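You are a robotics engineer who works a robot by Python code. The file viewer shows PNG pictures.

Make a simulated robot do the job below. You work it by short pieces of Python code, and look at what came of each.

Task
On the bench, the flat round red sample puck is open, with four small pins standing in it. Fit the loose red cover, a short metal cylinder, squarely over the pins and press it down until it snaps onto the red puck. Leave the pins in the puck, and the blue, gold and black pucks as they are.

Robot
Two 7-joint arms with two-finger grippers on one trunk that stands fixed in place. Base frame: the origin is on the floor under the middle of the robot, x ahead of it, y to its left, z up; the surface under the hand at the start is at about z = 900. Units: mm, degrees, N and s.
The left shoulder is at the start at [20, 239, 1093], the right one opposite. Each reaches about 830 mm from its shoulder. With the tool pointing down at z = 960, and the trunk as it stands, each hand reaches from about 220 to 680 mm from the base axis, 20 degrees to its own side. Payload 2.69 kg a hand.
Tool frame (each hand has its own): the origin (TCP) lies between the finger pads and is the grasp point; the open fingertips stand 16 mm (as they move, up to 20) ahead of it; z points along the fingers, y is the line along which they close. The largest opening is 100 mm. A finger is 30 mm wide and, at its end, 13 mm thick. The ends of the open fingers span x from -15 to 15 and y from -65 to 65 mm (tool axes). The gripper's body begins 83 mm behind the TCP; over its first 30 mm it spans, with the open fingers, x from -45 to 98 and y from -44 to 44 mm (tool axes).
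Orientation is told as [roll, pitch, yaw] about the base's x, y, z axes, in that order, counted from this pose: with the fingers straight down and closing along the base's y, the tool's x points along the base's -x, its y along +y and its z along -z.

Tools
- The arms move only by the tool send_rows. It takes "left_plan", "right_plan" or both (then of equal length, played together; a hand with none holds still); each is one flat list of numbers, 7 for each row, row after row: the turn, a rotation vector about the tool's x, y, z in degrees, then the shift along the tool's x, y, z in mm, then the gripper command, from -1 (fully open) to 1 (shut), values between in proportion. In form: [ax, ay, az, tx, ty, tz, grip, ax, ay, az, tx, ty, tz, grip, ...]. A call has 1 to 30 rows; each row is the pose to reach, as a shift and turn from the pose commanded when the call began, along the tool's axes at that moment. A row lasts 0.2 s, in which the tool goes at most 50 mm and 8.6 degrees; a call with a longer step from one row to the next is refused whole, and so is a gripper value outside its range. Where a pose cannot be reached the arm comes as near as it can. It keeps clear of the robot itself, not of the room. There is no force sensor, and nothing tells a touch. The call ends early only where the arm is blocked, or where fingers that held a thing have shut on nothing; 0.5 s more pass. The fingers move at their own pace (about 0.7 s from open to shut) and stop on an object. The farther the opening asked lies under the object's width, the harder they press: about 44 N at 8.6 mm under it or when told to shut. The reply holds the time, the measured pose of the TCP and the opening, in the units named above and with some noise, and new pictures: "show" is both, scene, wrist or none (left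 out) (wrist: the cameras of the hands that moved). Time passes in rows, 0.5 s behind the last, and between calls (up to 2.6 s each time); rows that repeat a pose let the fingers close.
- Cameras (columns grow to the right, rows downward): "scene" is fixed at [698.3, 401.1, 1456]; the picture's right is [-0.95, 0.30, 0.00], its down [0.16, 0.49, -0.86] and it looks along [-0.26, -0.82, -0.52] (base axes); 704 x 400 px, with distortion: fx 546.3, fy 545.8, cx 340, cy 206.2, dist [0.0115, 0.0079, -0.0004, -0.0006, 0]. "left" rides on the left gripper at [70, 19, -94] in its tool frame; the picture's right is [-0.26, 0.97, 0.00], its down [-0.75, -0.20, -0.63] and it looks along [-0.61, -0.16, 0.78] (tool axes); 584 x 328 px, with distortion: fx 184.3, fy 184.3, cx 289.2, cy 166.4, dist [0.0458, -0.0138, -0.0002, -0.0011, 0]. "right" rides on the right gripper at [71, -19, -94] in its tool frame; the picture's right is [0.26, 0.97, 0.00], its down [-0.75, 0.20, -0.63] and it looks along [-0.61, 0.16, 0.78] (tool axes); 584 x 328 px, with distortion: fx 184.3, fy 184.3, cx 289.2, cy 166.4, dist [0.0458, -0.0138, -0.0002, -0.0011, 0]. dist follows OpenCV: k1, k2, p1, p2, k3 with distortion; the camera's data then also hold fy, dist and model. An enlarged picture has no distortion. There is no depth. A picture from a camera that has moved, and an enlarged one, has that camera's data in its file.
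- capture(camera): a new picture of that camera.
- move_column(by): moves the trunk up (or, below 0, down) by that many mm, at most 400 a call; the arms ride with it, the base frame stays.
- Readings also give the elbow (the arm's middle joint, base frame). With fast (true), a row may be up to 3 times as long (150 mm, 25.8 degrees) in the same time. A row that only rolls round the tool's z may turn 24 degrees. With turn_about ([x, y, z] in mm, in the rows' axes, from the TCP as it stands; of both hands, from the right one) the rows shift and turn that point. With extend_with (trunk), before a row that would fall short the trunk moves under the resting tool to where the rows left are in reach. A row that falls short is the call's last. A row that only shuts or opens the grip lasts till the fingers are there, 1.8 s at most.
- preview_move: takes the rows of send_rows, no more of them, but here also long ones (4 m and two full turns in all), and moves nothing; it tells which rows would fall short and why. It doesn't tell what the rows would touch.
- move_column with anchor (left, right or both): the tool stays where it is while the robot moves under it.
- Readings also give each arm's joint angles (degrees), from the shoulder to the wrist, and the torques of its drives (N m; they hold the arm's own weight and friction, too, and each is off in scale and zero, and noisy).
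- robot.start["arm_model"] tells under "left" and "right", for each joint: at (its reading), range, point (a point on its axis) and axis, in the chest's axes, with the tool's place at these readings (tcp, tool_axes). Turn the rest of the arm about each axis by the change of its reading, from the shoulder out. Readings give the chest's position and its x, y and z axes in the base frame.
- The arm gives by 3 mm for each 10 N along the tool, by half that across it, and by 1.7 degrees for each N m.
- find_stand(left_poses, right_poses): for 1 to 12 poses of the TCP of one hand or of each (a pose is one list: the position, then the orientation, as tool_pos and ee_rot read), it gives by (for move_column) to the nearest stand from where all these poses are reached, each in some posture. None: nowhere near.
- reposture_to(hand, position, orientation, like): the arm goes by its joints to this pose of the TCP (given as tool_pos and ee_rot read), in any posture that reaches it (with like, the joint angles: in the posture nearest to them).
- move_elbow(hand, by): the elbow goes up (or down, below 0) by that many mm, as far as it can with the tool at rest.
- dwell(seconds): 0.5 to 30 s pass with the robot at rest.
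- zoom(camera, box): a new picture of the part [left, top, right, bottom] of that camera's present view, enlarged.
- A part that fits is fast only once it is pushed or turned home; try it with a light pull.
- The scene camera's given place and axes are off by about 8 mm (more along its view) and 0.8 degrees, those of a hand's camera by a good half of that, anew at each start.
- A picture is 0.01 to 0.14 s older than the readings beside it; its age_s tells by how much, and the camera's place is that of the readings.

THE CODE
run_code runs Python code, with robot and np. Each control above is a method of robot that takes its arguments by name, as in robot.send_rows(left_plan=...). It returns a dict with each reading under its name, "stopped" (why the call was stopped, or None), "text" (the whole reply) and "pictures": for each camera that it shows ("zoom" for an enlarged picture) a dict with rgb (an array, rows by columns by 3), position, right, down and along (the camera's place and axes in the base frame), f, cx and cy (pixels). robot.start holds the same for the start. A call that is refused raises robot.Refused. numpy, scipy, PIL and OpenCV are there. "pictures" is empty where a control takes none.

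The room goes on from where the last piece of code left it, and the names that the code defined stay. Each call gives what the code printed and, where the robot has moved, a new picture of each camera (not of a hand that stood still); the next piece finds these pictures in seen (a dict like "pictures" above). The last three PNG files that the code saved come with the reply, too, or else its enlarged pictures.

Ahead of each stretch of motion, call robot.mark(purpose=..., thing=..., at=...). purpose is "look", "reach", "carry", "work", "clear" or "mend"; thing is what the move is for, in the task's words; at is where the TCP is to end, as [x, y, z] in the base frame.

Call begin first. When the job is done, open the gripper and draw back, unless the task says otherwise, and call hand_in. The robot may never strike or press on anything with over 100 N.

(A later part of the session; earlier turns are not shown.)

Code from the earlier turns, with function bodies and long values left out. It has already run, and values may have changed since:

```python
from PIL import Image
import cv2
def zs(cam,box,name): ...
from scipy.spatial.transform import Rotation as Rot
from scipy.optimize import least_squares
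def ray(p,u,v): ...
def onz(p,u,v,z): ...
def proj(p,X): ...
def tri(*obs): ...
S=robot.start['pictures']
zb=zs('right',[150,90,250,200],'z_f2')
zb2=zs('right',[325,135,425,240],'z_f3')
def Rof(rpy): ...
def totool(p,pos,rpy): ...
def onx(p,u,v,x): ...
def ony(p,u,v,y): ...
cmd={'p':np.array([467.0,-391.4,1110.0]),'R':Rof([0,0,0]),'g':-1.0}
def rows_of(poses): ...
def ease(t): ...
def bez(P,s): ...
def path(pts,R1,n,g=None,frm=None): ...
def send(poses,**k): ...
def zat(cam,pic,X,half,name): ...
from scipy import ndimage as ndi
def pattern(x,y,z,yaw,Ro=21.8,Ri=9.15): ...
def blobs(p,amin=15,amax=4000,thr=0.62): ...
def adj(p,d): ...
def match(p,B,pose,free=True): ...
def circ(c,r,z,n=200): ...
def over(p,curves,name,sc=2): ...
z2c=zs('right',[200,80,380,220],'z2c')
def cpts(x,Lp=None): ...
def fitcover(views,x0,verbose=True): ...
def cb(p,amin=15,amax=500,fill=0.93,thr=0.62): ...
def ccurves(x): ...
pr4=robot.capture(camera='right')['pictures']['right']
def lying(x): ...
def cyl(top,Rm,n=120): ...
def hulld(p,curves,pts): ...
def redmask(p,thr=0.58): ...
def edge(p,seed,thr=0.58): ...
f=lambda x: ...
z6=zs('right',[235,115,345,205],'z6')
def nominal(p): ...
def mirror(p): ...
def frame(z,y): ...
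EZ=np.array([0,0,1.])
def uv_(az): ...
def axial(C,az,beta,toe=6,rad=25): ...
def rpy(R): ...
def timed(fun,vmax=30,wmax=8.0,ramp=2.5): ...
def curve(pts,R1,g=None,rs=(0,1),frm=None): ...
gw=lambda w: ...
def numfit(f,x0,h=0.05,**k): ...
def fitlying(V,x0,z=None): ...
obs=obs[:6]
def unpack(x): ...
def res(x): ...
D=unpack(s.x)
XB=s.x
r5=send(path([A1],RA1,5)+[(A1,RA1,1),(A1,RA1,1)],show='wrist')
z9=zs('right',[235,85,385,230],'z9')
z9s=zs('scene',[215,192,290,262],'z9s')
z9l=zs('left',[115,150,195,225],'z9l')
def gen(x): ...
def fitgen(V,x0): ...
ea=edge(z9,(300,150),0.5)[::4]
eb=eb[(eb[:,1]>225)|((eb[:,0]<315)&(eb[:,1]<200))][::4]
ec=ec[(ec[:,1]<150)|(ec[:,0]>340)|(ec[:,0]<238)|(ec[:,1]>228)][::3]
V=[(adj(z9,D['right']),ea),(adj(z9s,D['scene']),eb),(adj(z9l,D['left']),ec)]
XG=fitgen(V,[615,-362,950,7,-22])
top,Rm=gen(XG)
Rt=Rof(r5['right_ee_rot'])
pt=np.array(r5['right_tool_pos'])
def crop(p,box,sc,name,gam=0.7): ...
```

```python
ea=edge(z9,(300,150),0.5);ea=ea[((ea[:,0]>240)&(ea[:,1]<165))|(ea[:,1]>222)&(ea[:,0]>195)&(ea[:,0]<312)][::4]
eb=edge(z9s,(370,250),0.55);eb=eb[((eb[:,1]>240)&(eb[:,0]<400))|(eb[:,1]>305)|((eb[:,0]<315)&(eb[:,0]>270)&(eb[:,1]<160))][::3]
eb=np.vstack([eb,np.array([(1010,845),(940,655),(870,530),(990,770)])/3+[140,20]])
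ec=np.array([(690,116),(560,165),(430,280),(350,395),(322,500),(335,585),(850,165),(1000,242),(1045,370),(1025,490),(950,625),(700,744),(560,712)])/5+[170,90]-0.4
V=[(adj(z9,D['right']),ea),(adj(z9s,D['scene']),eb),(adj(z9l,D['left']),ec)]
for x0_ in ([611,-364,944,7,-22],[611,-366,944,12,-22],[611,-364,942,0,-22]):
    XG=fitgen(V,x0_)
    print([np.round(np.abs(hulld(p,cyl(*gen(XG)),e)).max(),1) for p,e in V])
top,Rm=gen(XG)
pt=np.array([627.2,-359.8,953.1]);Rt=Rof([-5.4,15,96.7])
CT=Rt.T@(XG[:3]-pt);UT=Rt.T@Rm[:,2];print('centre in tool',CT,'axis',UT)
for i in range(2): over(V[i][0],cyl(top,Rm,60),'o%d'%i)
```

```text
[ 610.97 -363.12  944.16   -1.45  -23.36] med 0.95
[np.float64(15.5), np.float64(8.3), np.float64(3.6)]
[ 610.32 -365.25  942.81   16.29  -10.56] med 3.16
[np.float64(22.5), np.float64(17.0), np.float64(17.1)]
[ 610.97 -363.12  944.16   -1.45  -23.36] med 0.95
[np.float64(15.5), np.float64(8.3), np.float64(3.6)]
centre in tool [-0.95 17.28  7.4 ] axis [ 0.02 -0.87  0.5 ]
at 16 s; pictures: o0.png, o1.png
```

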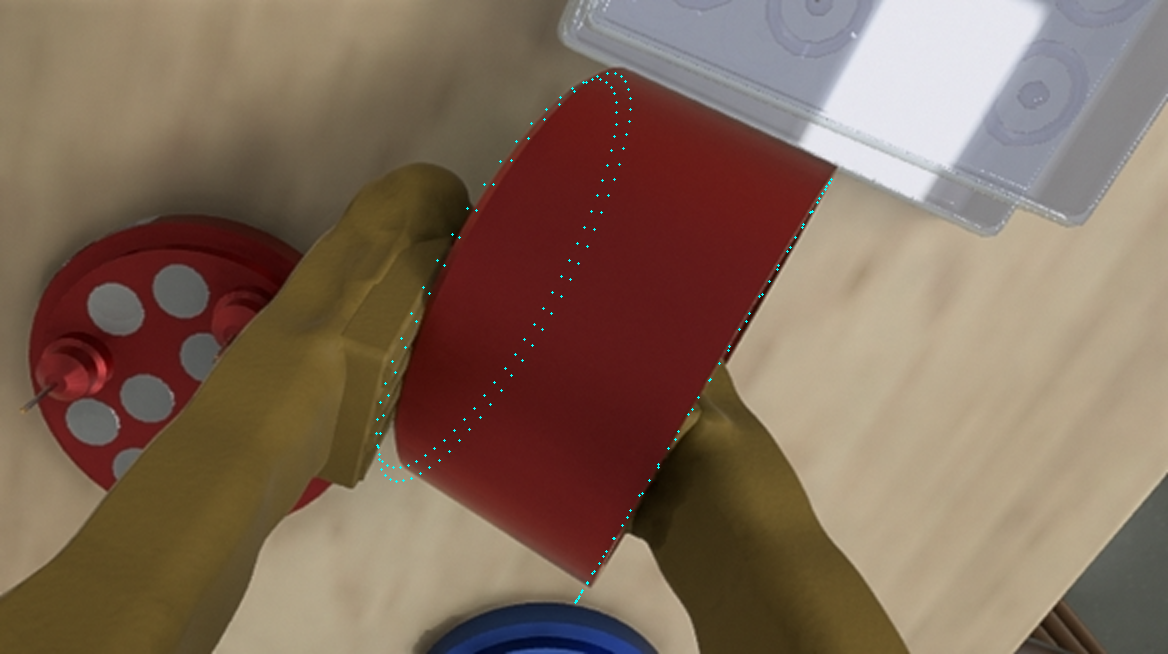

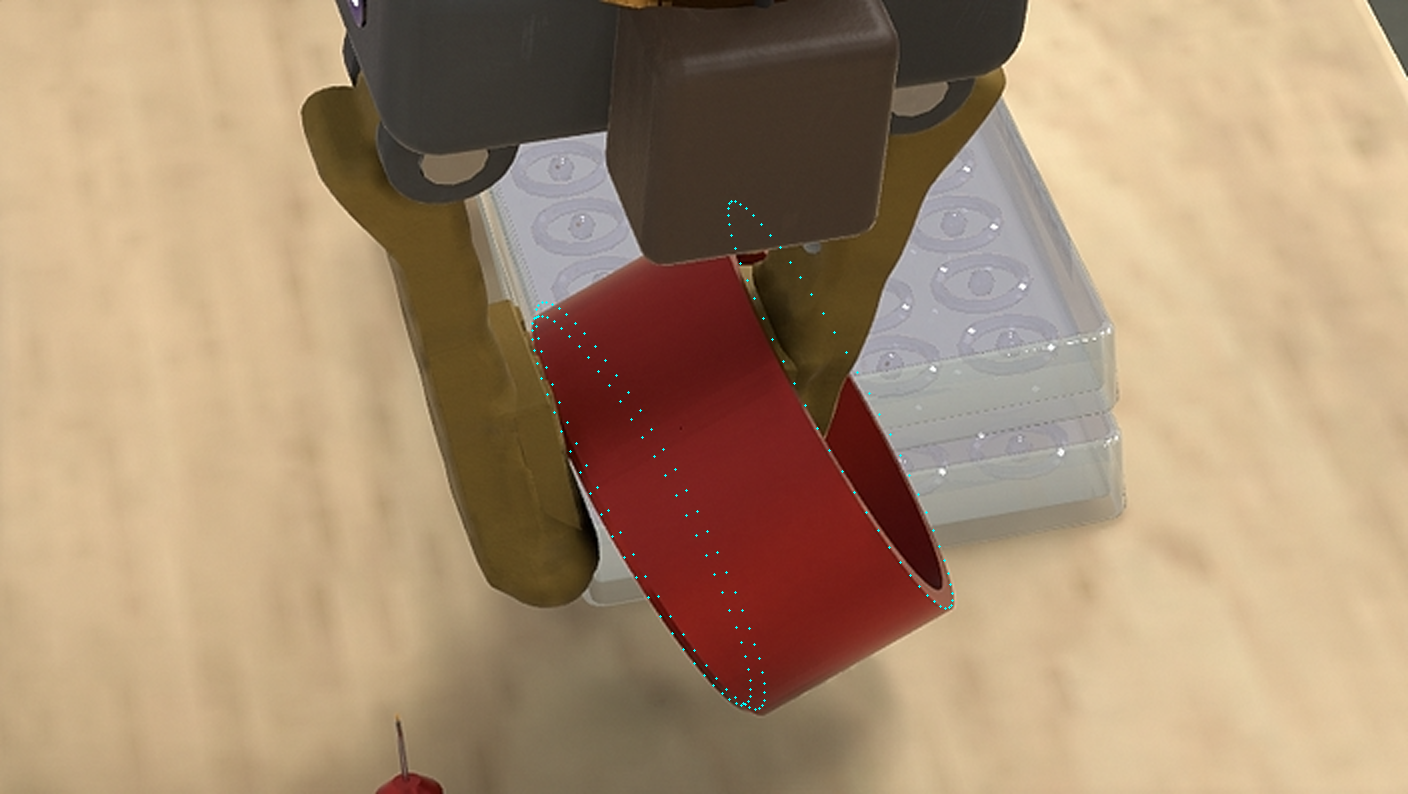

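```python
def fitgen(V,x0,fs=(1.0,)):
    f=lambda x:np.concatenate([hulld(p,cyl(*gen(x)),e)-0.3 for p,e in V])
    x=x0
    for k in (100,10,3)+tuple(fs): s=numfit(f,x,f_scale=k);x=s.x
    print(s.x,'med',np.median(np.abs(s.fun)).round(2),'max',np.abs(s.fun).max().round(1));return s.x
xa=fitgen(V[:1],XG);xb=fitgen(V[1:],XG);xc=fitgen(V[1:2],XG);xd=fitgen(V,XG)
def over2(p,curves,e,name,sc=2):
    over(p,curves,name,sc);im=np.array(Image.open(name+'.png'))
    for u,v in e: cv2.circle(im,(int((u+.5)*sc),int((v+.5)*sc)),1,(255,255,0),-1)
    Image.fromarray(im).save(name+'.png')
over2(V[0][0],cyl(*gen(xa),60),ea,'o0');over2(V[1][0],cyl(*gen(xa),60),eb,'o1')
```

```text
[ 608.89 -363.14  936.83   -1.26  -20.98] med 0.62 max 6.2
[ 611.49 -363.39  943.85   -0.09  -24.14] med 0.33 max 7.4
[ 608.53 -386.61  927.16   -1.23  -24.63] med 0.2 max 3.7
[ 610.97 -363.12  944.16   -1.45  -23.35] med 0.95 max 15.2
at 16 s; pictures: o0.png, o1.png
```

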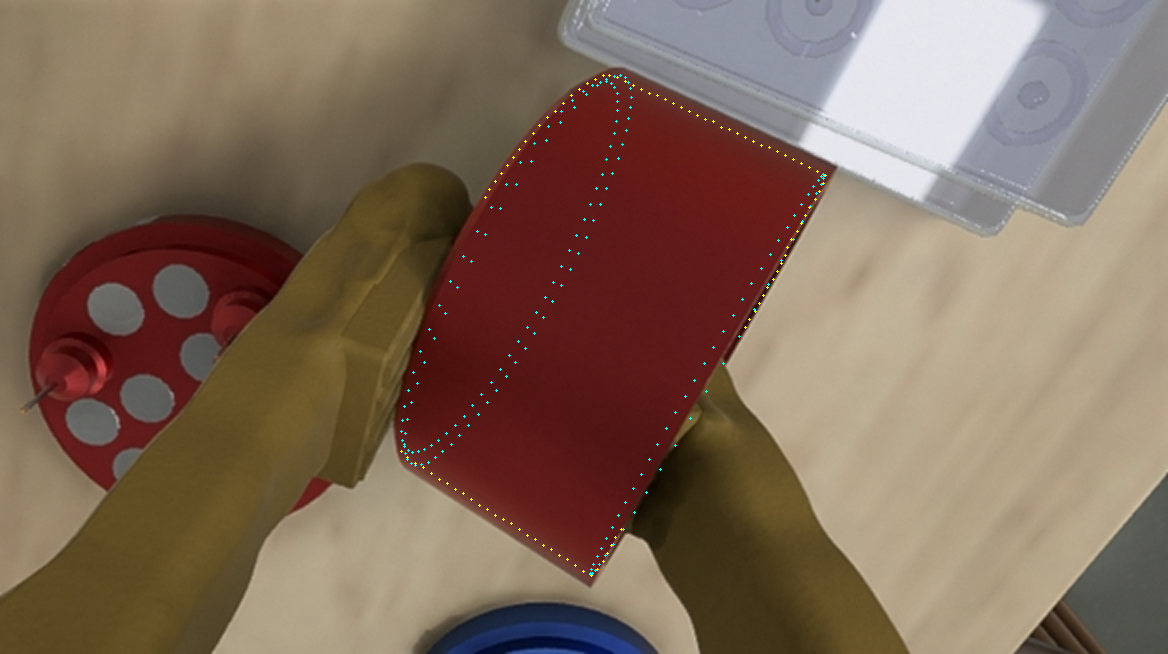

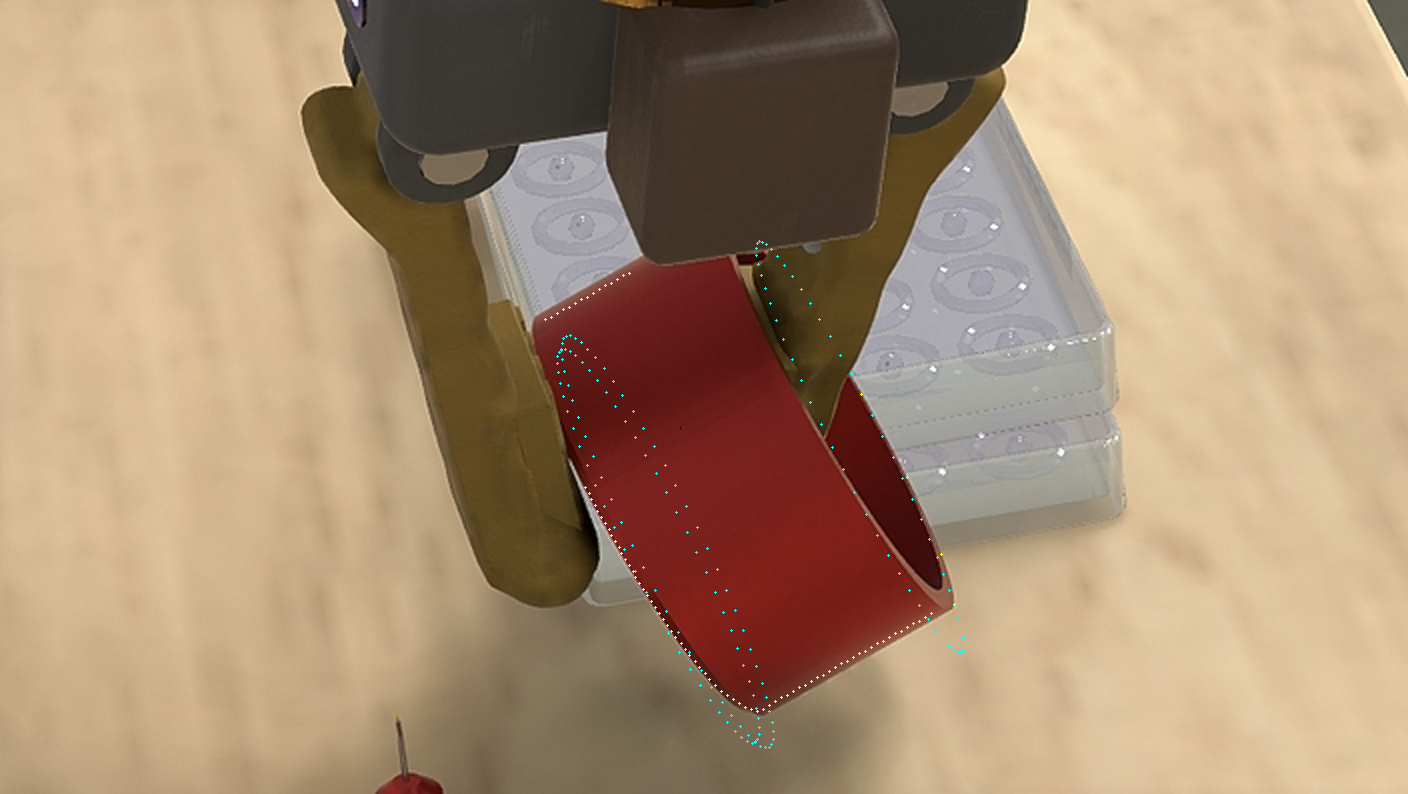

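```python
CT=np.array([-1,17.5,8.3]);UT=np.array([0.02,-0.872,0.49]);UT/=np.linalg.norm(UT)
def held_R(az,beta=0):
    u,v=uv_(az);b=np.radians(beta);d=-np.cos(b)*EZ-np.sin(b)*v
    dT=np.array([0,0,1.])-UT*UT[2];dT/=np.linalg.norm(dT)
    return np.c_[u,d,np.cross(u,d)]@np.c_[UT,dT,np.cross(UT,dT)].T
def ocurve(off,pts,R1,g=None,rs=(0,1)):
    f=curve(pts,R1,g,rs,frm=(cmd['p']+cmd['R']@off,cmd['R'].copy(),cmd['g']))
    def fun(s):
        p,R,g=f(s);return (p-R@off,R,g)
    return fun
C1=np.array([588,-128,931.5]);RA2=held_R(-92,0);print(rpy(RA2))
c0=cmd['p']+cmd['R']@CT
P=timed(ocurve(CT,[c0+[0,0,85],np.array([615,-270,1005]),C1+[0,-10,75],C1+[0,0,7]],RA2,rs=(0.08,0.95)),vmax=24,wmax=8)
print(len(P));print(np.array([p+R@CT for p,R,g in P]))
u,v=uv_(-92);B1=C1+u*6;RB1=Rof([0,55,-92]);A2=C1-RA2@CT
pv=robot.preview_move(right_plan=rows_of(P+[(A2,RA2,0),(A2-50*RA2[:,2],RA2,-1),(B1-60*RB1[:,2],RB1,-1),(B1,RB1,-1)]))['text'];print(pv)
if pv.startswith('every row'):
    robot.mark(purpose='mend',thing='red cover',at=[float(a) for a in A2])
    r6=send(P,show='both')
    z10=zs('right',[235,85,385,230],'z10')
    z10s=zat('scene',adj(r6['pictures']['scene'],D['scene']),C1+[0,0,10],42,'z10s')
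    z10l=zat('left',adj(S['left'],D['left']),C1+[0,0,10],36,'z10l')
```

```text
[-29.32   0.64  -0.85]
18
[[ 611.3  -362.74  947.87]
 [ 611.35 -360.78  961.81]
 [ 611.38 -350.75  981.65]
 [ 610.91 -332.17  994.86]
 [ 610.1  -315.22 1000.28]
 [ 609.09 -299.37 1002.79]
 [ 607.9  -283.98 1003.78]
 [ 606.55 -268.77 1003.74]
 [ 605.03 -253.52 1002.87]
 [ 603.34 -238.08 1001.24]
 [ 601.46 -222.25  998.81]
 [ 599.35 -205.82  995.4 ]
 [ 596.96 -188.43  990.61]
 [ 594.16 -169.34  983.39]
 [ 591.09 -149.47  971.93]
 [ 588.75 -134.41  956.01]
 [ 588.05 -128.91  943.11]
 [ 588.   -128.    938.5 ]]
every row is in reach
stopped None t 21.3 cmd [ 587.01 -139.18  954.32] meas [586.3, -139.3, 954.9] [-29.2, 0.9, -0.9] w 9.9
 q [117.8, -10.5, 26.1, 49.0, -44.7, -86.4, 34.2] tau [17.79, 3.0, 2.19, -6.15, -0.26, -0.26, -0.24] chest [18.9, -0.4, 1091.1]
z10 (327, 584, 3) {'position': array([ 517.1, -110. , 1048.1]), 'right': array([-0.25,  0.85, -0.47]), 'down': array([0.77, 0.47, 0.44]), 'along': array([ 0.59, -0.25, -0.77]), 'f': 419.2, 'cx': 245.3, 'cy': 183.4, 'age_s': 0.095}
z10s (397, 704, 3) {'position': array([ 698.3,  401.1, 1456. ]), 'right': array([-0.95,  0.3 ,  0.  ]), 'down': array([ 0.16,  0.49, -0.86]), 'along': array([-0.26, -0.82, -0.52]), 'f': 2581.6, 'cx': 526.6, 'cy': -368.1, 'age_s': 0.099}
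z10l (327, 584, 3) {'position': array([ 360.3,   39.4, 1274.7]), 'right': array([0.26, 0.97, 0.  ]), 'down': array([ 0.75, -0.2 ,  0.63]), 'along': array([ 0.61, -0.16, -0.78]), 'f': 839.9, 'cx': 500.6, 'cy': 179.0, 'age_s': 0.114}
at 21 s; pictures: scene, right, z10.png, z10s.png, z10l.png
```

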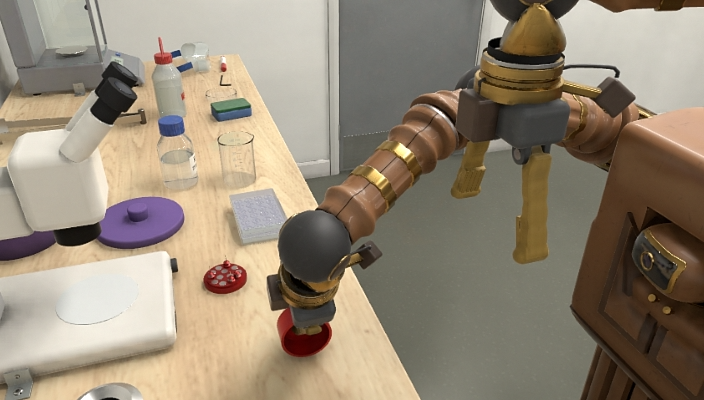

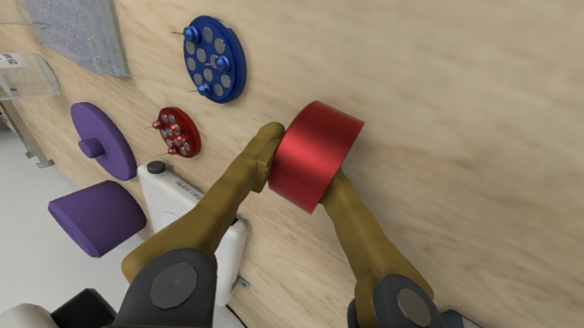

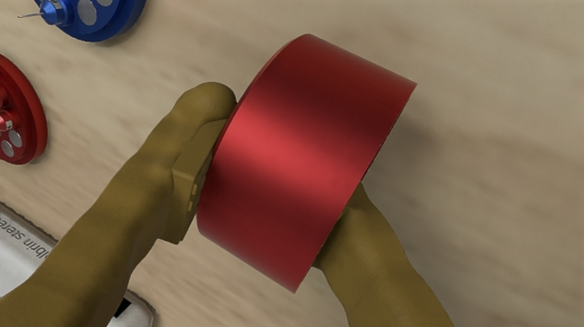

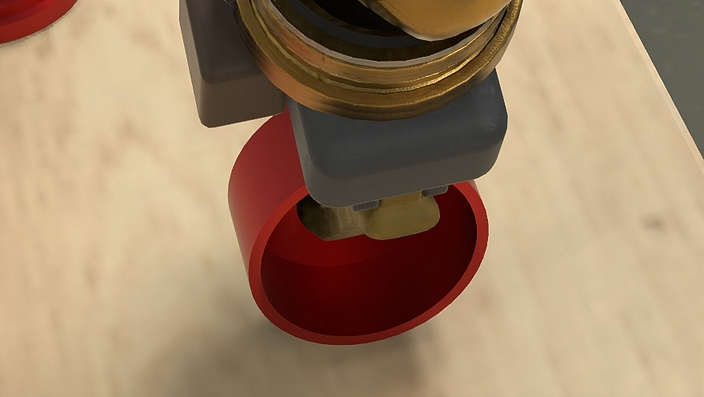

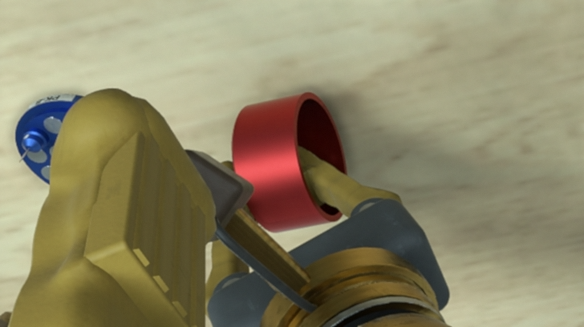

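```python
def hull_edges(p,curves,win=8,step=5,excl=None):
    uv=proj(p,np.vstack(curves)).astype(np.float32);h=cv2.convexHull(uv)[:,0].astype(float);h=np.vstack([h,h[:1]])
    sl=np.r_[0,np.cumsum(np.linalg.norm(np.diff(h,axis=0),axis=1))];ss=np.arange(0,sl[-1],step)
    at=lambda s:np.c_[np.interp(s%sl[-1],sl,h[:,0]),np.interp(s%sl[-1],sl,h[:,1])]
    Q=at(ss);T=at(ss+1)-at(ss-1);T/=np.linalg.norm(T,axis=1)[:,None];N=np.c_[T[:,1],-T[:,0]]
    N*=np.sign(((Q-Q.mean(0))*N).sum(1))[:,None]
    im=p['rgb'].astype(float);H_,W_=im.shape[:2];t=np.arange(-win-6,win+6.01,0.25);out=[]
    for q,n in zip(Q,N):
        xy=q+t[:,None]*n
        if xy.min()<1 or xy[:,0].max()>W_-2 or xy[:,1].max()>H_-2: continue
        c=np.stack([ndi.gaussian_filter1d(ndi.map_coordinates(im[...,k],[xy[:,1],xy[:,0]],order=1),3) for k in range(3)],1)
        g=np.gradient(c[:,1]+c[:,2]*.5);i=24+np.argmax(g[24:-24]);ci,co=c[i-22],c[i+14]
        if ci[1]/ci[0]>0.6 or co[1]/co[0]<0.72 or co[2]/co[0]<0.5 or co[2]/co[0]>0.9 or co[0]<60: continue
        if excl and excl(*xy[i]): continue
        out.append(xy[i])
    return np.array(out).reshape(-1,2)
def track(ps,x0,model=gen,wins=(14,6,3),excl=None,free=None):
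    x=np.array(x0,float);free=list(range(len(x))) if free is None else free
    for w in wins:
        V=[(p,hull_edges(p,cyl(*model(x)),w,excl=excl)) for p in ps]
        def full(y): z=x.copy();z[free]=y;return z
        f=lambda y:np.concatenate([hulld(p,cyl(*model(full(y))),e) for p,e in V])
        s=numfit(f,x[free],f_scale=w/5);x=full(s.x)
    print(x,'n',[len(e) for p,e in V],'med',np.median(np.abs(s.fun)).round(2));return x,V
ps=[adj(z10,D['right']),adj(z10s,D['scene']),adj(z10l,D['left'])]
x0_=[587.5,-128,939,-92,0]
xa,V=track(ps[:1],x0_);xb,V=track(ps[1:],x0_);xc,V=track(ps,x0_)
top,Rm=gen(xb)
over2(ps[0],cyl(*gen(xa),60),V[0][1],'o0');over2(ps[1],cyl(top,Rm,60)+[circ([0,0],30.2,z,90)@Rm.T+top for z in(-32.7,-4)],V[1][1],'o1')
```

```text
[ 585.9  -130.85  938.    -91.33   -0.54] n [101] med 0.01
[ 587.98 -127.17  938.34  -91.06   -0.33] n [116, 66] med 0.22
[ 587.09 -131.46  934.1   -90.35   -1.8 ] n [97, 115, 42] med 0.79
at 21 s; pictures: o0.png, o1.png
```

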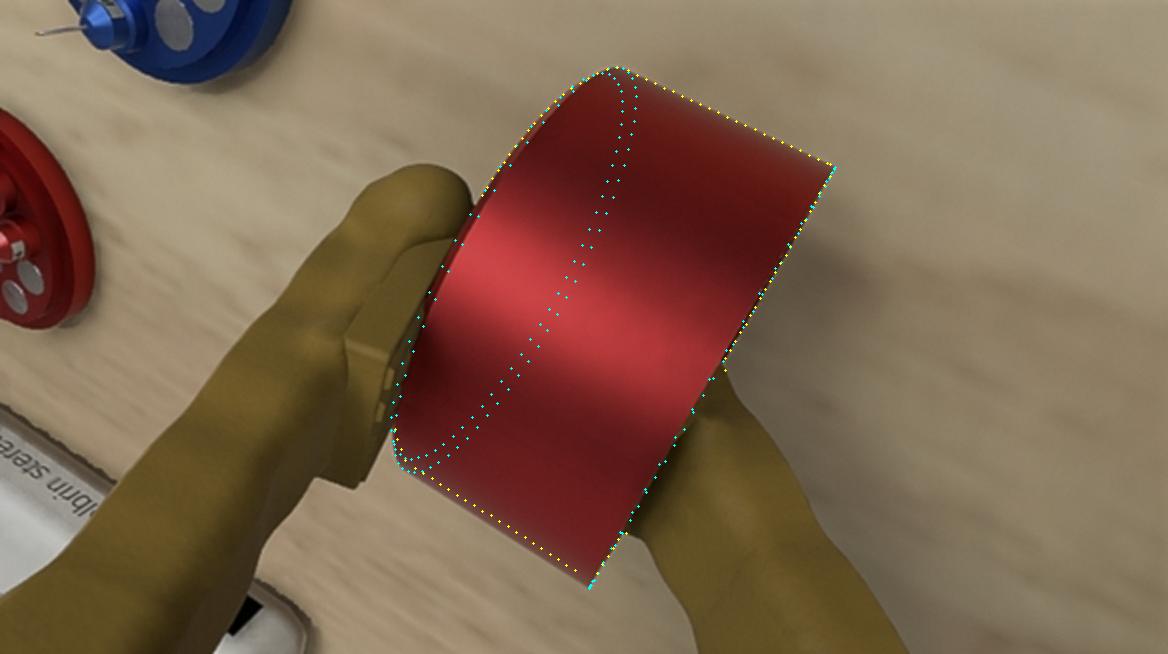

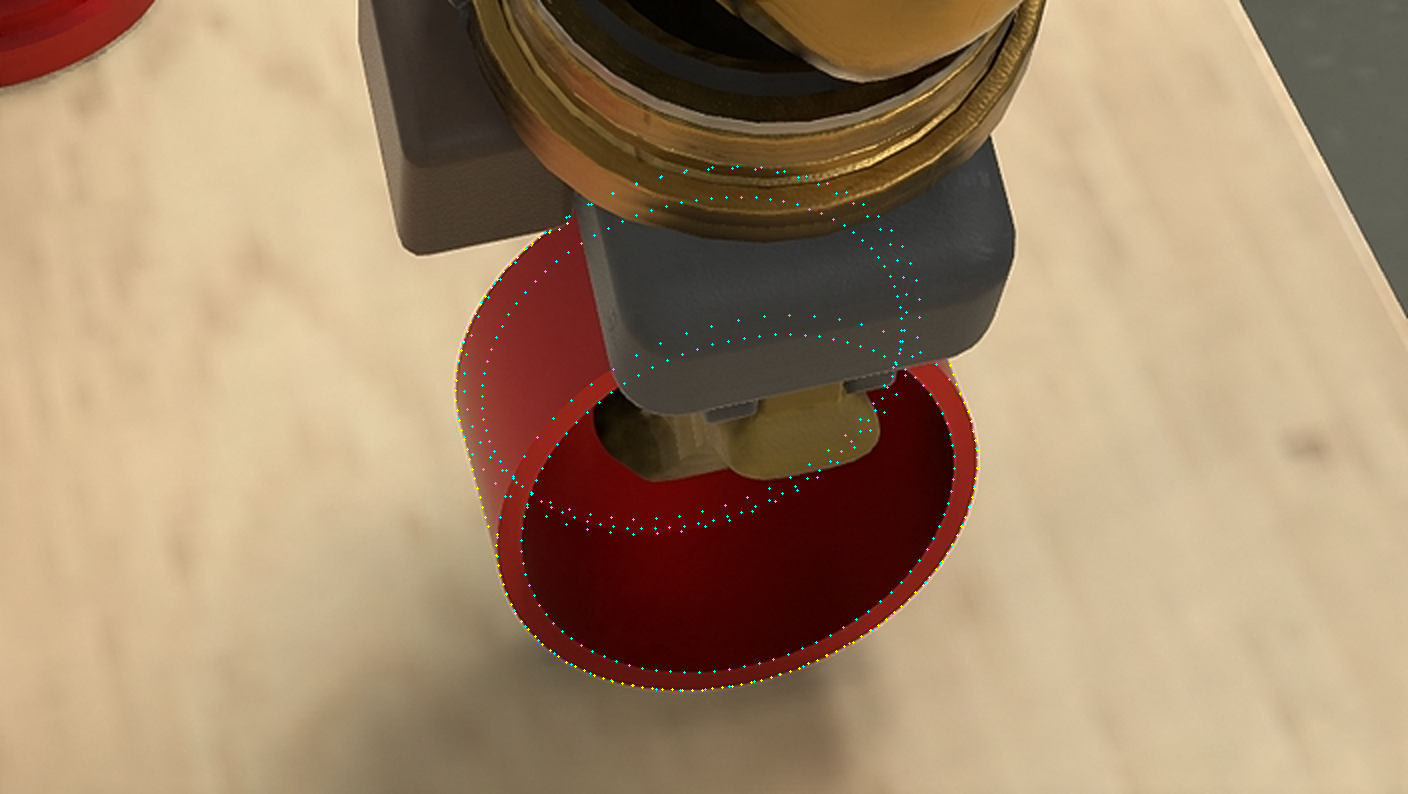

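```python
z11b=zs('right',[165,5,260,110],'z11b');z11p=zs('right',[145,100,210,165],'z11p')
def discs(p,blue=False,fill=0.994,amin=100,amax=6000):
    q=dict(p)
    if blue:q['rgb']=p['rgb'][...,[2,0,1]]
    B=blobs(q,amin,amax).reshape(-1,4);return B[B[:,3]>fill]
B=discs(z11b,True);obs.append(('z11b',z11b,'right',5,'blue',match(adj(z11b,D['right']),B,D['blue']),B[:,:2]))
B=discs(z11p);obs.append(('z11p',z11p,'right',5,'puck',match(adj(z11p,D['right']),B,D['puck']),B[:,:2]))
s=least_squares(res,np.r_[XB,np.zeros(6)]);D=unpack(s.x);sd=unpack(np.sqrt(np.diag(np.linalg.inv(s.jac.T@s.jac))));XB=s.x
print(s.cost,len(s.fun))
for k in D: print(k,D[k],'+-',sd[k] if k!='pose' else '')
ps=[adj(z10,D['right']+D['pose'][5]),adj(z10s,D['scene']),adj(z10l,D['left'])]
xa,V=track(ps[:1],x0_);xb,V=track(ps[1:],x0_);xc,V=track(ps[:2],x0_)
```

```text
z11b (327, 584, 3) {'position': array([ 517.1, -110. , 1048.1]), 'right': array([-0.25,  0.85, -0.47]), 'down': array([0.77, 0.47, 0.44]), 'along': array([ 0.59, -0.25, -0.77]), 'f': 592.3, 'cx': 532.6, 'cy': 504.6, 'age_s': 0.095}
z11p (327, 584, 3) {'position': array([ 517.1, -110. , 1048.1]), 'right': array([-0.25,  0.85, -0.47]), 'down': array([0.77, 0.47, 0.44]), 'along': array([ 0.59, -0.25, -0.77]), 'f': 940.7, 'cx': 850.2, 'cy': 333.9, 'age_s': 0.095}
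match [ 5  4 12  8 10  2  1] 4.12
match [2 1 8 7] 4.21
53.45167151241567 258
cover [ 679.34 -133.12  934.17   -0.  ] +- [0.47 0.5  0.77 0.09]
puck [ 670.17 -309.6   913.71  146.38] +- [0.45 0.44 0.78 0.1 ]
rr [21.48  8.99] +- [0.05 0.02]
scene [-0.37  1.43 11.98 -0.1  -0.42 -0.14] +- [1.22 0.91 1.71 0.05 0.08 0.06]
left [ 1.23  3.89 -2.1   0.04 -0.03  0.16] +- [1.25 1.17 1.44 0.13 0.14 0.11]
right [-1.75  3.16  3.84  0.13  0.69 -0.2 ] +- [0.49 0.62 0.66 0.06 0.07 0.07]
blue [ 569.41 -252.76  913.71   -0.04] +- [0.48 0.46 0.78 0.09]
cov2 [ 679.28 -132.64  935.01    0.     -0.32   -0.08] +- [0.47 0.59 0.79 0.09 0.09 0.1 ]
pose [[ 0.09 -0.84 -0.08  0.13 -0.    0.02]
 [-0.02 -0.14  0.06 -0.05  0.04  0.  ]
 [-0.66  0.04 -0.17  0.01  0.03 -0.01]
 [-0.06  0.21  0.36 -0.02  0.    0.02]
 [ 0.19  0.15  0.03  0.   -0.    0.06]
 [ 0.38  0.72 -0.11 -0.05 -0.02 -0.11]] +- 
[ 586.76 -127.98  941.07  -91.54    0.23] n [101] med 0.24
[ 586.4  -127.59  941.43  -91.05    0.09] n [117, 67] med 0.42
[ 586.47 -127.71  941.37  -91.36   -0.26] n [101, 116] med 0.27
at 21 s; pictures: z11b.png, z11p.png
```

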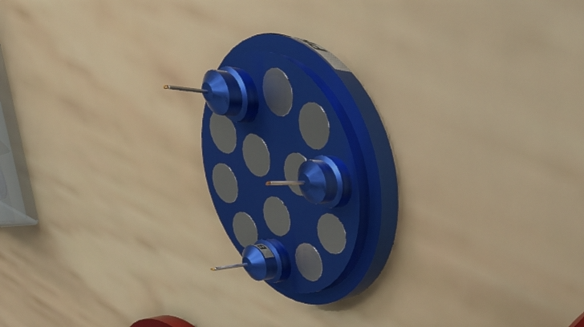

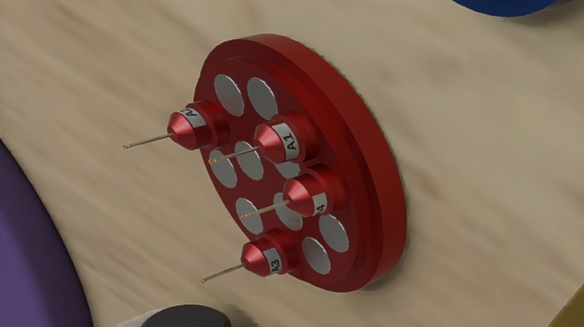

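```python
RR=D['rr'].copy();L=pattern(0,0,0,0,*RR);ZT=D['cover'][2]-32.7
print('67',tri((nominal(z2c),445,231),(mirror(nominal(z2c)),156,176)),tri((nominal(z2c),409,291),(mirror(nominal(z2c)),147,242)),tri((nominal(z2c),427,167),(mirror(nominal(z2c)),171,103)),'bulb',tri((nominal(z2c),440,165),(mirror(nominal(z2c)),147,98)))
A2=cmd['p']-[0,0,6.4]
robot.mark(purpose='mend',thing='red cover',at=[float(a) for a in A2])
r7=send(path([A2],RA2,3)+[(A2,RA2,gw(15)),(A2,RA2,gw(30)),(A2,RA2,gw(55))],show='both')
z12=zs('right',[215,85,405,230],'z12')
z12s=zat('scene',adj(S['scene'],D['scene']),C1+[0,0,10],42,'z12s')
z12l=zat('left',adj(S['left'],D['left']),C1+[0,0,10],36,'z12l')
ps=[adj(z12,D['right']),adj(z12s,D['scene']),adj(z12l,D['left'])]
x0_=[586.5,-127.7,935,-91,0]
xa,V=track(ps[:1],x0_);xb,V=track(ps[1:],x0_)
```

```text
67 (array([ 12.49,  30.62, -24.89]), [0.65, 0.65]) (array([ -6.34,  31.06, -25.4 ]), [0.07, 0.07]) (array([13.35, 33.34,  1.03]), [0.27, 0.27]) bulb (array([10.85, 39.98,  6.78]), [0.5, 0.5])
stopped None t 23.2 cmd [ 587.01 -139.18  947.92] meas [587.3, -139.4, 947.5] [-29.3, 0.8, -1.1] w 54.9
 q [117.2, -10.6, 25.8, 49.0, -44.7, -85.8, 34.7] tau [17.51, 2.9, 2.01, -6.0, -0.3, -0.37, -0.23] chest [18.9, -0.4, 1091.1]
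z12 (327, 584, 3) {'position': array([ 518.5, -108.4, 1041.9]), 'right': array([-0.25,  0.85, -0.47]), 'down': array([0.77, 0.47, 0.44]), 'along': array([ 0.59, -0.25, -0.77]), 'f': 419.2, 'cx': 245.7, 'cy': 183.4, 'age_s': 0.104}
z12s (397, 704, 3) {'position': array([ 698.3,  401.1, 1456. ]), 'right': array([-0.95,  0.3 ,  0.  ]), 'down': array([ 0.16,  0.49, -0.86]), 'along': array([-0.26, -0.82, -0.52]), 'f': 2581.6, 'cx': 531.4, 'cy': -377.6, 'age_s': 0.109}
z12l (327, 584, 3) {'position': array([ 360.3,   39.4, 1274.7]), 'right': array([0.26, 0.97, 0.  ]), 'down': array([ 0.75, -0.2 ,  0.63]), 'along': array([ 0.61, -0.16, -0.78]), 'f': 839.9, 'cx': 500.6, 'cy': 183.5, 'age_s': 0.123}
[ 588.25 -127.09  934.29  -88.22    0.28] n [119] med 0.01
[ 587.38 -127.28  934.78  -87.88    0.76] n [115, 53] med 0.42
at 23 s; pictures: scene, right, z12.png, z12s.png, z12l.png
```

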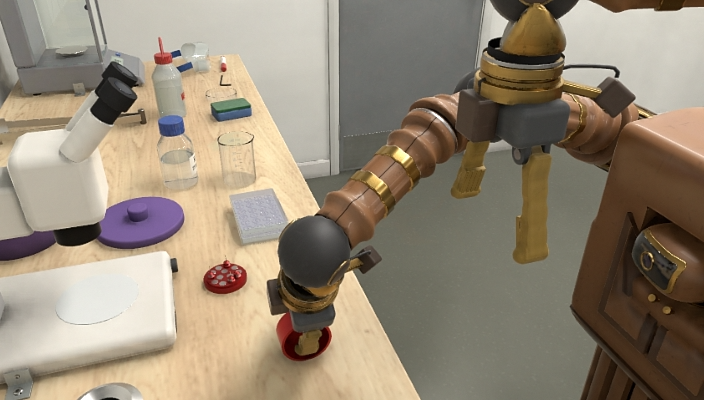

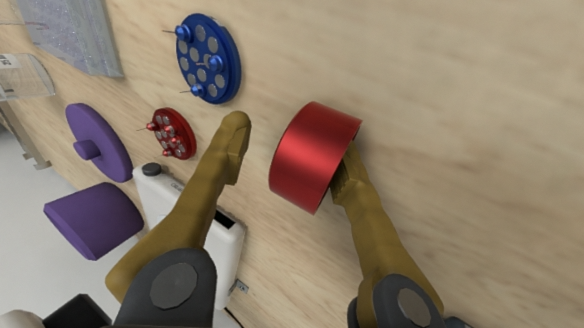

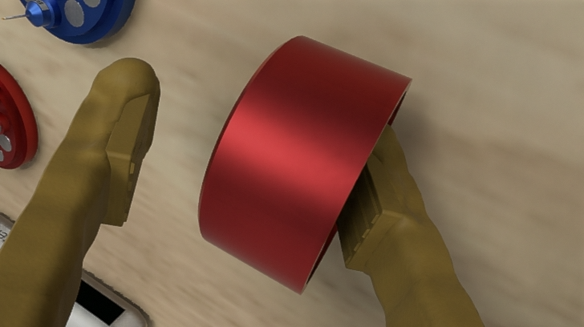

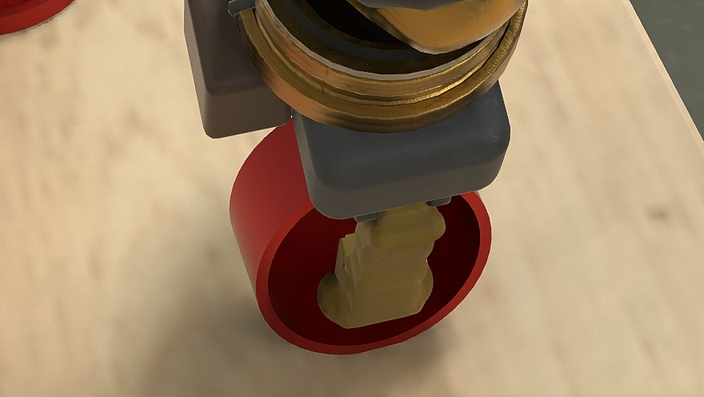

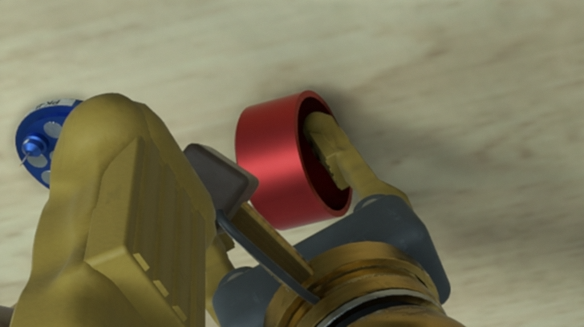

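```python
def finger_pts(w):
    a=np.radians(np.interp(w,[0,50,100],[-17,0,16.5]));out=[]
    for s_ in (1,-1):
        for l in np.linspace(10,92,14):
            for t in (-7.5,8):
                for x in (-15,0,15):
                    out.append([x,s_*(33+l*np.sin(a)+t*np.cos(a)),-73+l*np.cos(a)-t*np.sin(a)])
    return np.array(out)
BODY=np.array([[x,y,z] for x in(-45,0,50,98) for y in(-44,0,44) for z in(-83,-113)],float)
def cyldist(W,x):
    top,Rm=gen(x);Q=(W-np.array(x[:3]))@Rm
    return np.hypot(np.maximum(np.hypot(Q[:,0],Q[:,1])-33.5,0),np.maximum(np.abs(Q[:,2])-16.35,0)).min()
XC=np.array([587.4,-127.3,934.9,-88,0])
u,v=uv_(-88);B1=XC[:3]+u*5.85;RB1=Rof([0,60,-88]);pre=B1-45*RB1[:,2]+[0,0,6]
p0=cmd['p'].copy();zt=cmd['R'][:,2]
P=timed(curve([p0-95*zt,np.array([587,-150,1045.]),pre-45*RB1[:,2],pre],RB1,rs=(0.1,0.9)),vmax=22,wmax=8.3)
P=[(p,R,gw(min(100,66+3*i))) for i,(p,R,g) in enumerate(P)]
cl_=[]
for p,R,g in P:
    W=finger_pts((1-g)*50)@R.T+p;Bd=BODY@R.T+p;cl_.append(cyldist(W,XC))
    print(p,round(cl_[-1],1),W[:,2].min().round(),Bd[:,2].min().round(),p-205*R[:,2])
pv=robot.preview_move(right_plan=rows_of(P+[(B1,RB1,-1)]))['text'];print(len(P),pv)
```

```text
[ 587.08 -137.14  951.63] 0.0 912.0 1002.0 [ 590.59  -36.8  1130.36]
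[ 587.28 -131.56  963.05] 0.2 923.0 1013.0 [ 590.79  -31.22 1141.78]
[ 587.57 -125.06  982.07] 8.2 941.0 1033.0 [ 591.5   -25.1  1161.01]
[ 587.8  -124.09 1000.72] 11.6 961.0 1054.0 [ 603.76  -35.96 1185.12]
[ 587.91 -127.21 1008.84] 15.5 972.0 1066.0 [ 618.4   -56.69 1198.9 ]
[ 587.99 -131.15 1013.08] 19.4 979.0 1073.0 [ 631.11  -80.12 1206.89]
[ 588.07 -135.42 1015.41] 22.9 984.0 1076.0 [ 641.68 -105.38 1210.98]
[ 588.15 -139.87 1016.51] 26.1 987.0 1077.0 [ 649.9  -131.9  1211.82]
[ 588.23 -144.43 1016.68] 29.3 989.0 1075.0 [ 655.62 -159.18 1209.73]
[ 588.31 -149.06 1016.1 ] 32.2 990.0 1072.0 [ 658.73 -186.75 1204.9 ]
[ 588.41 -153.74 1014.85] 34.6 991.0 1067.0 [ 659.18 -214.15 1197.52]
[ 588.51 -158.46 1012.95] 36.6 990.0 1060.0 [ 656.96 -240.9  1187.72]
[ 588.61 -163.19 1010.4 ] 37.2 986.0 1050.0 [ 652.11 -266.57 1175.65]
[ 588.73 -167.92 1007.13] 36.6 982.0 1038.0 [ 644.74 -290.73 1161.43]
[ 588.86 -172.62 1002.99] 36.4 978.0 1026.0 [ 634.98 -312.97 1145.12]
[ 589.   -177.21  997.65] 37.3 973.0 1013.0 [ 623.04 -332.87 1126.63]
[ 589.16 -181.43  990.2 ] 39.0 967.0 999.0 [ 609.14 -349.88 1105.3 ]
[ 589.27 -182.72  976.04] 36.6 954.0 979.0 [ 595.69 -360.02 1078.73]
[ 589.08 -175.6   965.77] 28.6 944.0 968.0 [ 595.28 -353.03 1068.27]
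[ 588.96 -172.09  963.4 ] 25.9 942.0 966.0 [ 595.16 -349.52 1065.9 ]
20 right hand would fall short: row 5, 6, 7, 8, 9, 10, 11, 12, 13, 14, 15, 16, 17, 18, 19, 20, 21 (row 5: the arm is stretched; short by 8.0 mm and 7.0 degrees; another posture of the arm reaches the last pose; with extend_with the robot looks for a place from which the rows are in reach)
at 23 s; pictures: scene
```

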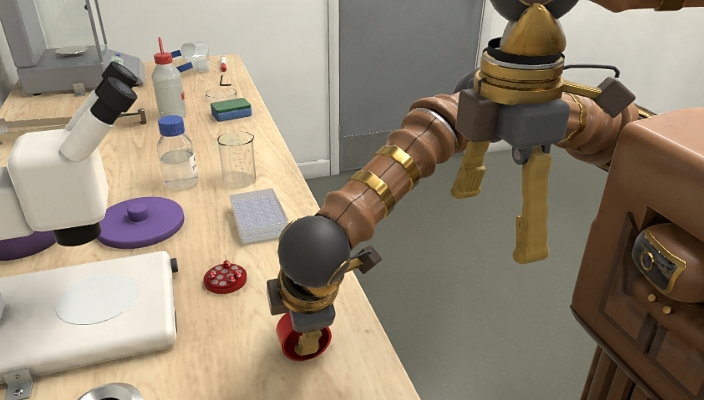

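```python
def cupdist(W,x):
    top,Rm=gen(x);Q=(W-np.array(x[:3]))@Rm;r=np.hypot(Q[:,0],Q[:,1])
    wall=np.hypot(np.maximum(np.abs(r-31.75)-1.75,0),np.maximum(np.abs(Q[:,2])-16.35,0))
    plate=np.hypot(np.maximum(r-33.5,0),np.maximum(np.abs(Q[:,2]-14.35)-2,0))
    return min(wall.min(),plate.min())
def swing(Ra,Rb,lean=0,sign=None):
    za,zb=Ra[:,2],Rb[:,2];ax=np.cross(za,zb);ang=np.arctan2(np.linalg.norm(ax),za@zb);ax/=np.linalg.norm(ax)
    Rs=Rot.from_rotvec(ax*ang).as_matrix()@Ra;T=Rs.T@Rb;roll=np.arctan2(T[1,0],T[0,0])
    if sign and np.sign(roll)!=sign: roll+=sign*2*np.pi
    print('swing',np.degrees(ang).round(),'roll',np.degrees(roll).round())
    return lambda k:Rot.from_euler('y',-lean*4*k*(1-k),degrees=True).as_matrix()@Rot.from_rotvec(ax*ang*k).as_matrix()@Ra@Rot.from_euler('z',roll*k).as_matrix()
sw=swing(cmd['R'].copy(),RB1,6)
pts=[p0,p0-95*zt,np.array([580,-150,1045.]),pre-45*RB1[:,2],pre]
P=timed(lambda s:(bez(pts,s),sw(ease(np.clip((s-0.1)/0.8,0,1))),0),vmax=22,wmax=8.3)
P=[(p,R,gw(min(100,66+3*i))) for i,(p,R,g) in enumerate(P)]
cl_=[]
for i,(p,R,g) in enumerate(P):
    W=np.vstack([finger_pts((1-g)*50),finger_pts(max(55,(1-g)*50-12))])@R.T+p;cl_.append(cupdist(W,XC))
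print(np.array(cl_))
pv=robot.preview_move(right_plan=rows_of(P+[(B1,RB1,-1)]))['text'];print(len(P),pv)
if pv.startswith('every row') and min(cl_)>4:
    robot.mark(purpose='mend',thing='red cover',at=[float(a) for a in B1])
    r8=send(P,show='both')
    z13=zs('right',[215,40,375,190],'z13')
    z13s=zat('scene',adj(S['scene'],D['scene']),C1+[0,0,10],42,'z13s')
    z13l=zat('left',adj(S['left'],D['left']),C1+[0,0,10],36,'z13l')
    ps=[adj(z13,D['right']),adj(z13s,D['scene']),adj(z13l,D['left'])]
    xa,V=track(ps[:1],XC,free=[0,1,3]);xb,V=track(ps[1:],XC)
```

```text
swing 89.0 roll 86.0
[ 4.41  7.83  6.49  8.18 14.61 20.93 26.16 30.83 35.42 39.93 41.33 41.41 40.73 39.75 39.15 38.83 38.53 37.61 31.95 23.41 20.36]
21 every row is in reach
stopped None t 28.1 cmd [ 588.96 -172.09  963.4 ] meas [588.2, -171.0, 964.3] [-0.4, 60.1, -88.4] w 99.0
 q [108.4, 33.2, 45.7, 59.8, 6.4, -69.2, 78.0] tau [17.4, -1.34, 6.58, -3.28, 0.98, -0.12, -0.2] chest [19.1, -0.6, 1091.5]
z13 (327, 584, 3) {'position': array([ 571. , -220.2, 1072.5]), 'right': array([0.96, 0.16, 0.22]), 'down': array([ 0.23, -0.91, -0.34]), 'along': array([ 0.14,  0.38, -0.92]), 'f': 408.4, 'cx': 279.1, 'cy': 275.0, 'age_s': 0.12}
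z13s (397, 704, 3) {'position': array([ 698.3,  401.1, 1456. ]), 'right': array([-0.95,  0.3 ,  0.  ]), 'down': array([ 0.16,  0.49, -0.86]), 'along': array([-0.26, -0.82, -0.52]), 'f': 2581.6, 'cx': 531.4, 'cy': -377.6, 'age_s': 0.124}
z13l (327, 584, 3) {'position': array([ 360.2,   39.4, 1274.7]), 'right': array([0.26, 0.97, 0.  ]), 'down': array([ 0.75, -0.2 ,  0.63]), 'along': array([ 0.61, -0.16, -0.78]), 'f': 839.9, 'cx': 500.6, 'cy': 183.5, 'age_s': 0.105}
[ 587.75 -131.29  934.9   -86.07    0.  ] n [118] med 0.86
[ 587.15 -128.75  933.24  -88.16    0.44] n [164, 83] med 0.27
at 28 s; pictures: scene, right, z13.png, z13s.png, z13l.png
```

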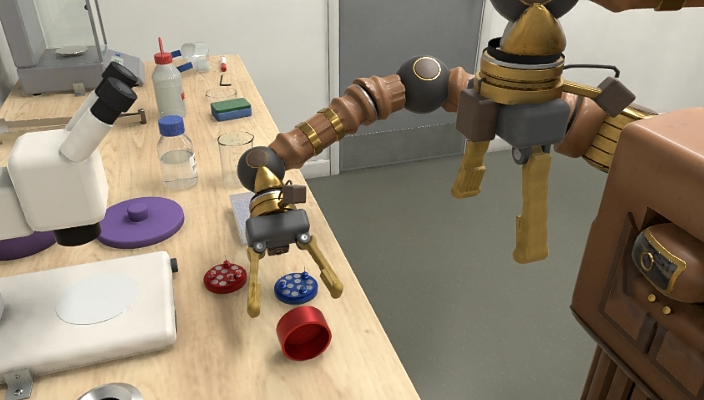

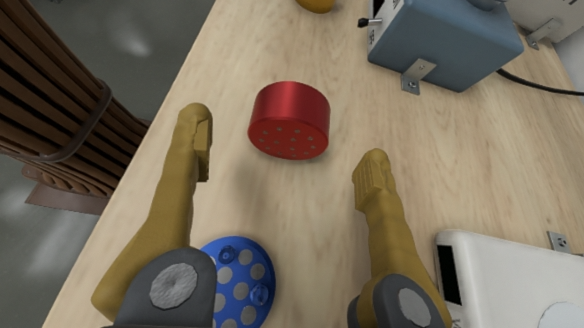

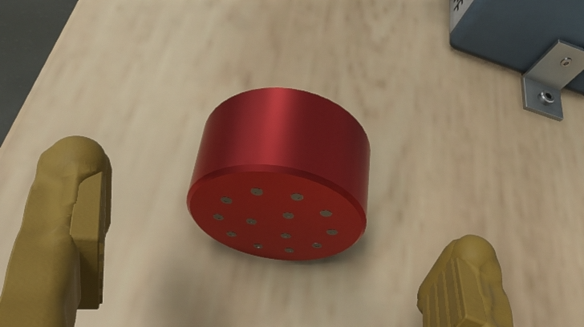

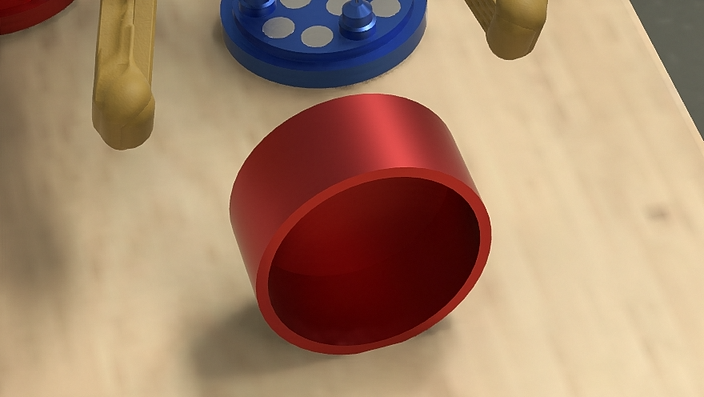

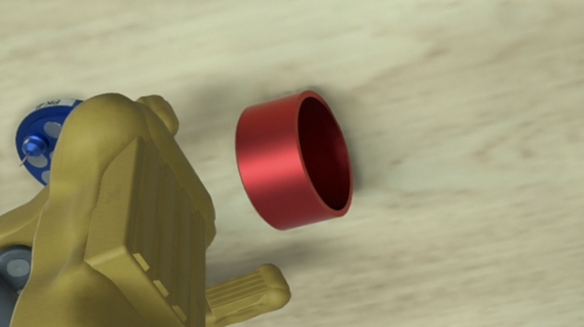

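```python
z13b=zs('right',[190,228,290,328],'z13b')
B=discs(z13b,True);obs.append(('z13b',z13b,'right',6,'blue',match(adj(z13b,D['right']),B,D['blue']),B[:,:2]))
s=least_squares(res,np.r_[XB,np.zeros(6)]);D=unpack(s.x);sd=unpack(np.sqrt(np.diag(np.linalg.inv(s.jac.T@s.jac))));XB=s.x
print(s.cost,len(s.fun))
for k in D: print(k,D[k],'+-',sd[k] if k!='pose' else '')
RR=D['rr'].copy();L=pattern(0,0,0,0,*RR);ZT=D['cover'][2]-32.7
def screws(p,B,top,Rm,verbose=True):
    best=None
    n=Rm[:,2];W=np.array([(lambda o,d:o+d*((top-o)@n)/(d@n))(*ray(p,b[0],b[1])) for b in B])
    if len(B)>=12: top=W.mean(0)
    for yaw in range(0,360,12):
        x=np.r_[top,0,0,0];R_=Rm@Rot.from_euler('z',yaw,degrees=True).as_matrix()
        pts=lambda x:L@(Rot.from_rotvec(x[3:],degrees=True).as_matrix()@R_).T+x[:3]
        for it in range(3):
            idx=np.linalg.norm(B[:,None,:2]-proj(p,pts(x))[None],axis=2).argmin(1)
            s=least_squares(lambda x:(proj(p,pts(x)[idx])-B[:,:2]).ravel(),x);x=s.x
        if best is None or s.cost<best[0]: best=(s.cost,x[:3],Rot.from_rotvec(x[3:],degrees=True).as_matrix()@R_,np.sqrt(np.mean(s.fun**2)))
    if verbose: print('top',best[1],'axis',np.round(best[2][:,2],4).tolist(),'n',len(B),'rms',best[3].round(2))
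    return best[1],best[2]
z13c=zs('right',[240,75,340,165],'z13c')
top,Rm=screws(adj(z13c,D['right']+D['pose'][6]),cb(z13c,fill=0.9,thr=0.5),*gen(XC));print(top-16.35*Rm[:,2])
xb,V=track([adj(z13s,D['scene']),adj(z13l,D['left'])],XC)
print('67',tri((nominal(z2c),445,231),(mirror(nominal(z2c)),156,176)),tri((nominal(z2c),409,291),(mirror(nominal(z2c)),147,242)))
```

```text
z13b (327, 584, 3) {'position': array([ 571. , -220.2, 1072.5]), 'right': array([0.96, 0.16, 0.22]), 'down': array([ 0.23, -0.91, -0.34]), 'along': array([ 0.14,  0.38, -0.92]), 'f': 622.0, 'cx': 454.8, 'cy': -204.5, 'age_s': 0.12}
match [ 2  1 10  9] 3.6
59.08007868404102 272
cover [ 679.6  -133.87  932.88    0.05] +- [0.39 0.38 0.5  0.09]
puck [ 670.56 -310.34  912.43  146.42] +- [0.36 0.34 0.51 0.09]
rr [21.48  8.99] +- [0.04 0.02]
scene [-0.64  2.2  13.25 -0.09 -0.45 -0.19] +- [1.11 0.84 1.54 0.05 0.08 0.05]
left [ 0.51  3.56 -0.93  0.07 -0.03  0.12] +- [1.21 1.12 1.28 0.13 0.14 0.11]
right [-2.27  1.91  4.82  0.12  0.73 -0.23] +- [0.36 0.34 0.51 0.06 0.07 0.07]
blue [ 569.75 -253.65  912.43    0.03] +- [0.34 0.32 0.51 0.08]
cov2 [ 679.54 -133.36  933.75   -0.01   -0.32   -0.03] +- [0.39 0.49 0.56 0.09 0.09 0.09]
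pose [[-0.19 -0.56 -0.01  0.09 -0.05  0.02]
 [-0.19 -0.16 -0.3  -0.05  0.04  0.01]
 [-0.8   0.08 -0.54  0.01  0.03 -0.01]
 [-0.22  0.2   0.18 -0.02 -0.01  0.02]
 [ 0.48  0.02 -0.08  0.01  0.02  0.04]
 [ 0.58  1.09  0.16 -0.08 -0.01 -0.12]
 [ 0.24 -0.58  0.68  0.05  0.03  0.02]] +- 
z13c (327, 584, 3) {'position': array([ 571. , -220.2, 1072.5]), 'right': array([0.96, 0.16, 0.22]), 'down': array([ 0.23, -0.91, -0.34]), 'along': array([ 0.14,  0.38, -0.92]), 'f': 677.5, 'cx': 288.9, 'cy': 332.3, 'age_s': 0.12}
top [ 588.06 -144.63  933.36] axis [0.0348, -0.9994, -0.0023] n 13 rms 0.1
[ 587.49 -128.29  933.39]
[ 587.42 -129.51  932.06  -88.12    0.46] n [164, 83] med 0.27
67 (array([ 11.28,  31.46, -21.5 ]), [0.68, 0.68]) (array([ -8.01,  31.88, -22.07]), [0.06, 0.06])
at 28 s; pictures: z13b.png, z13c.png
```

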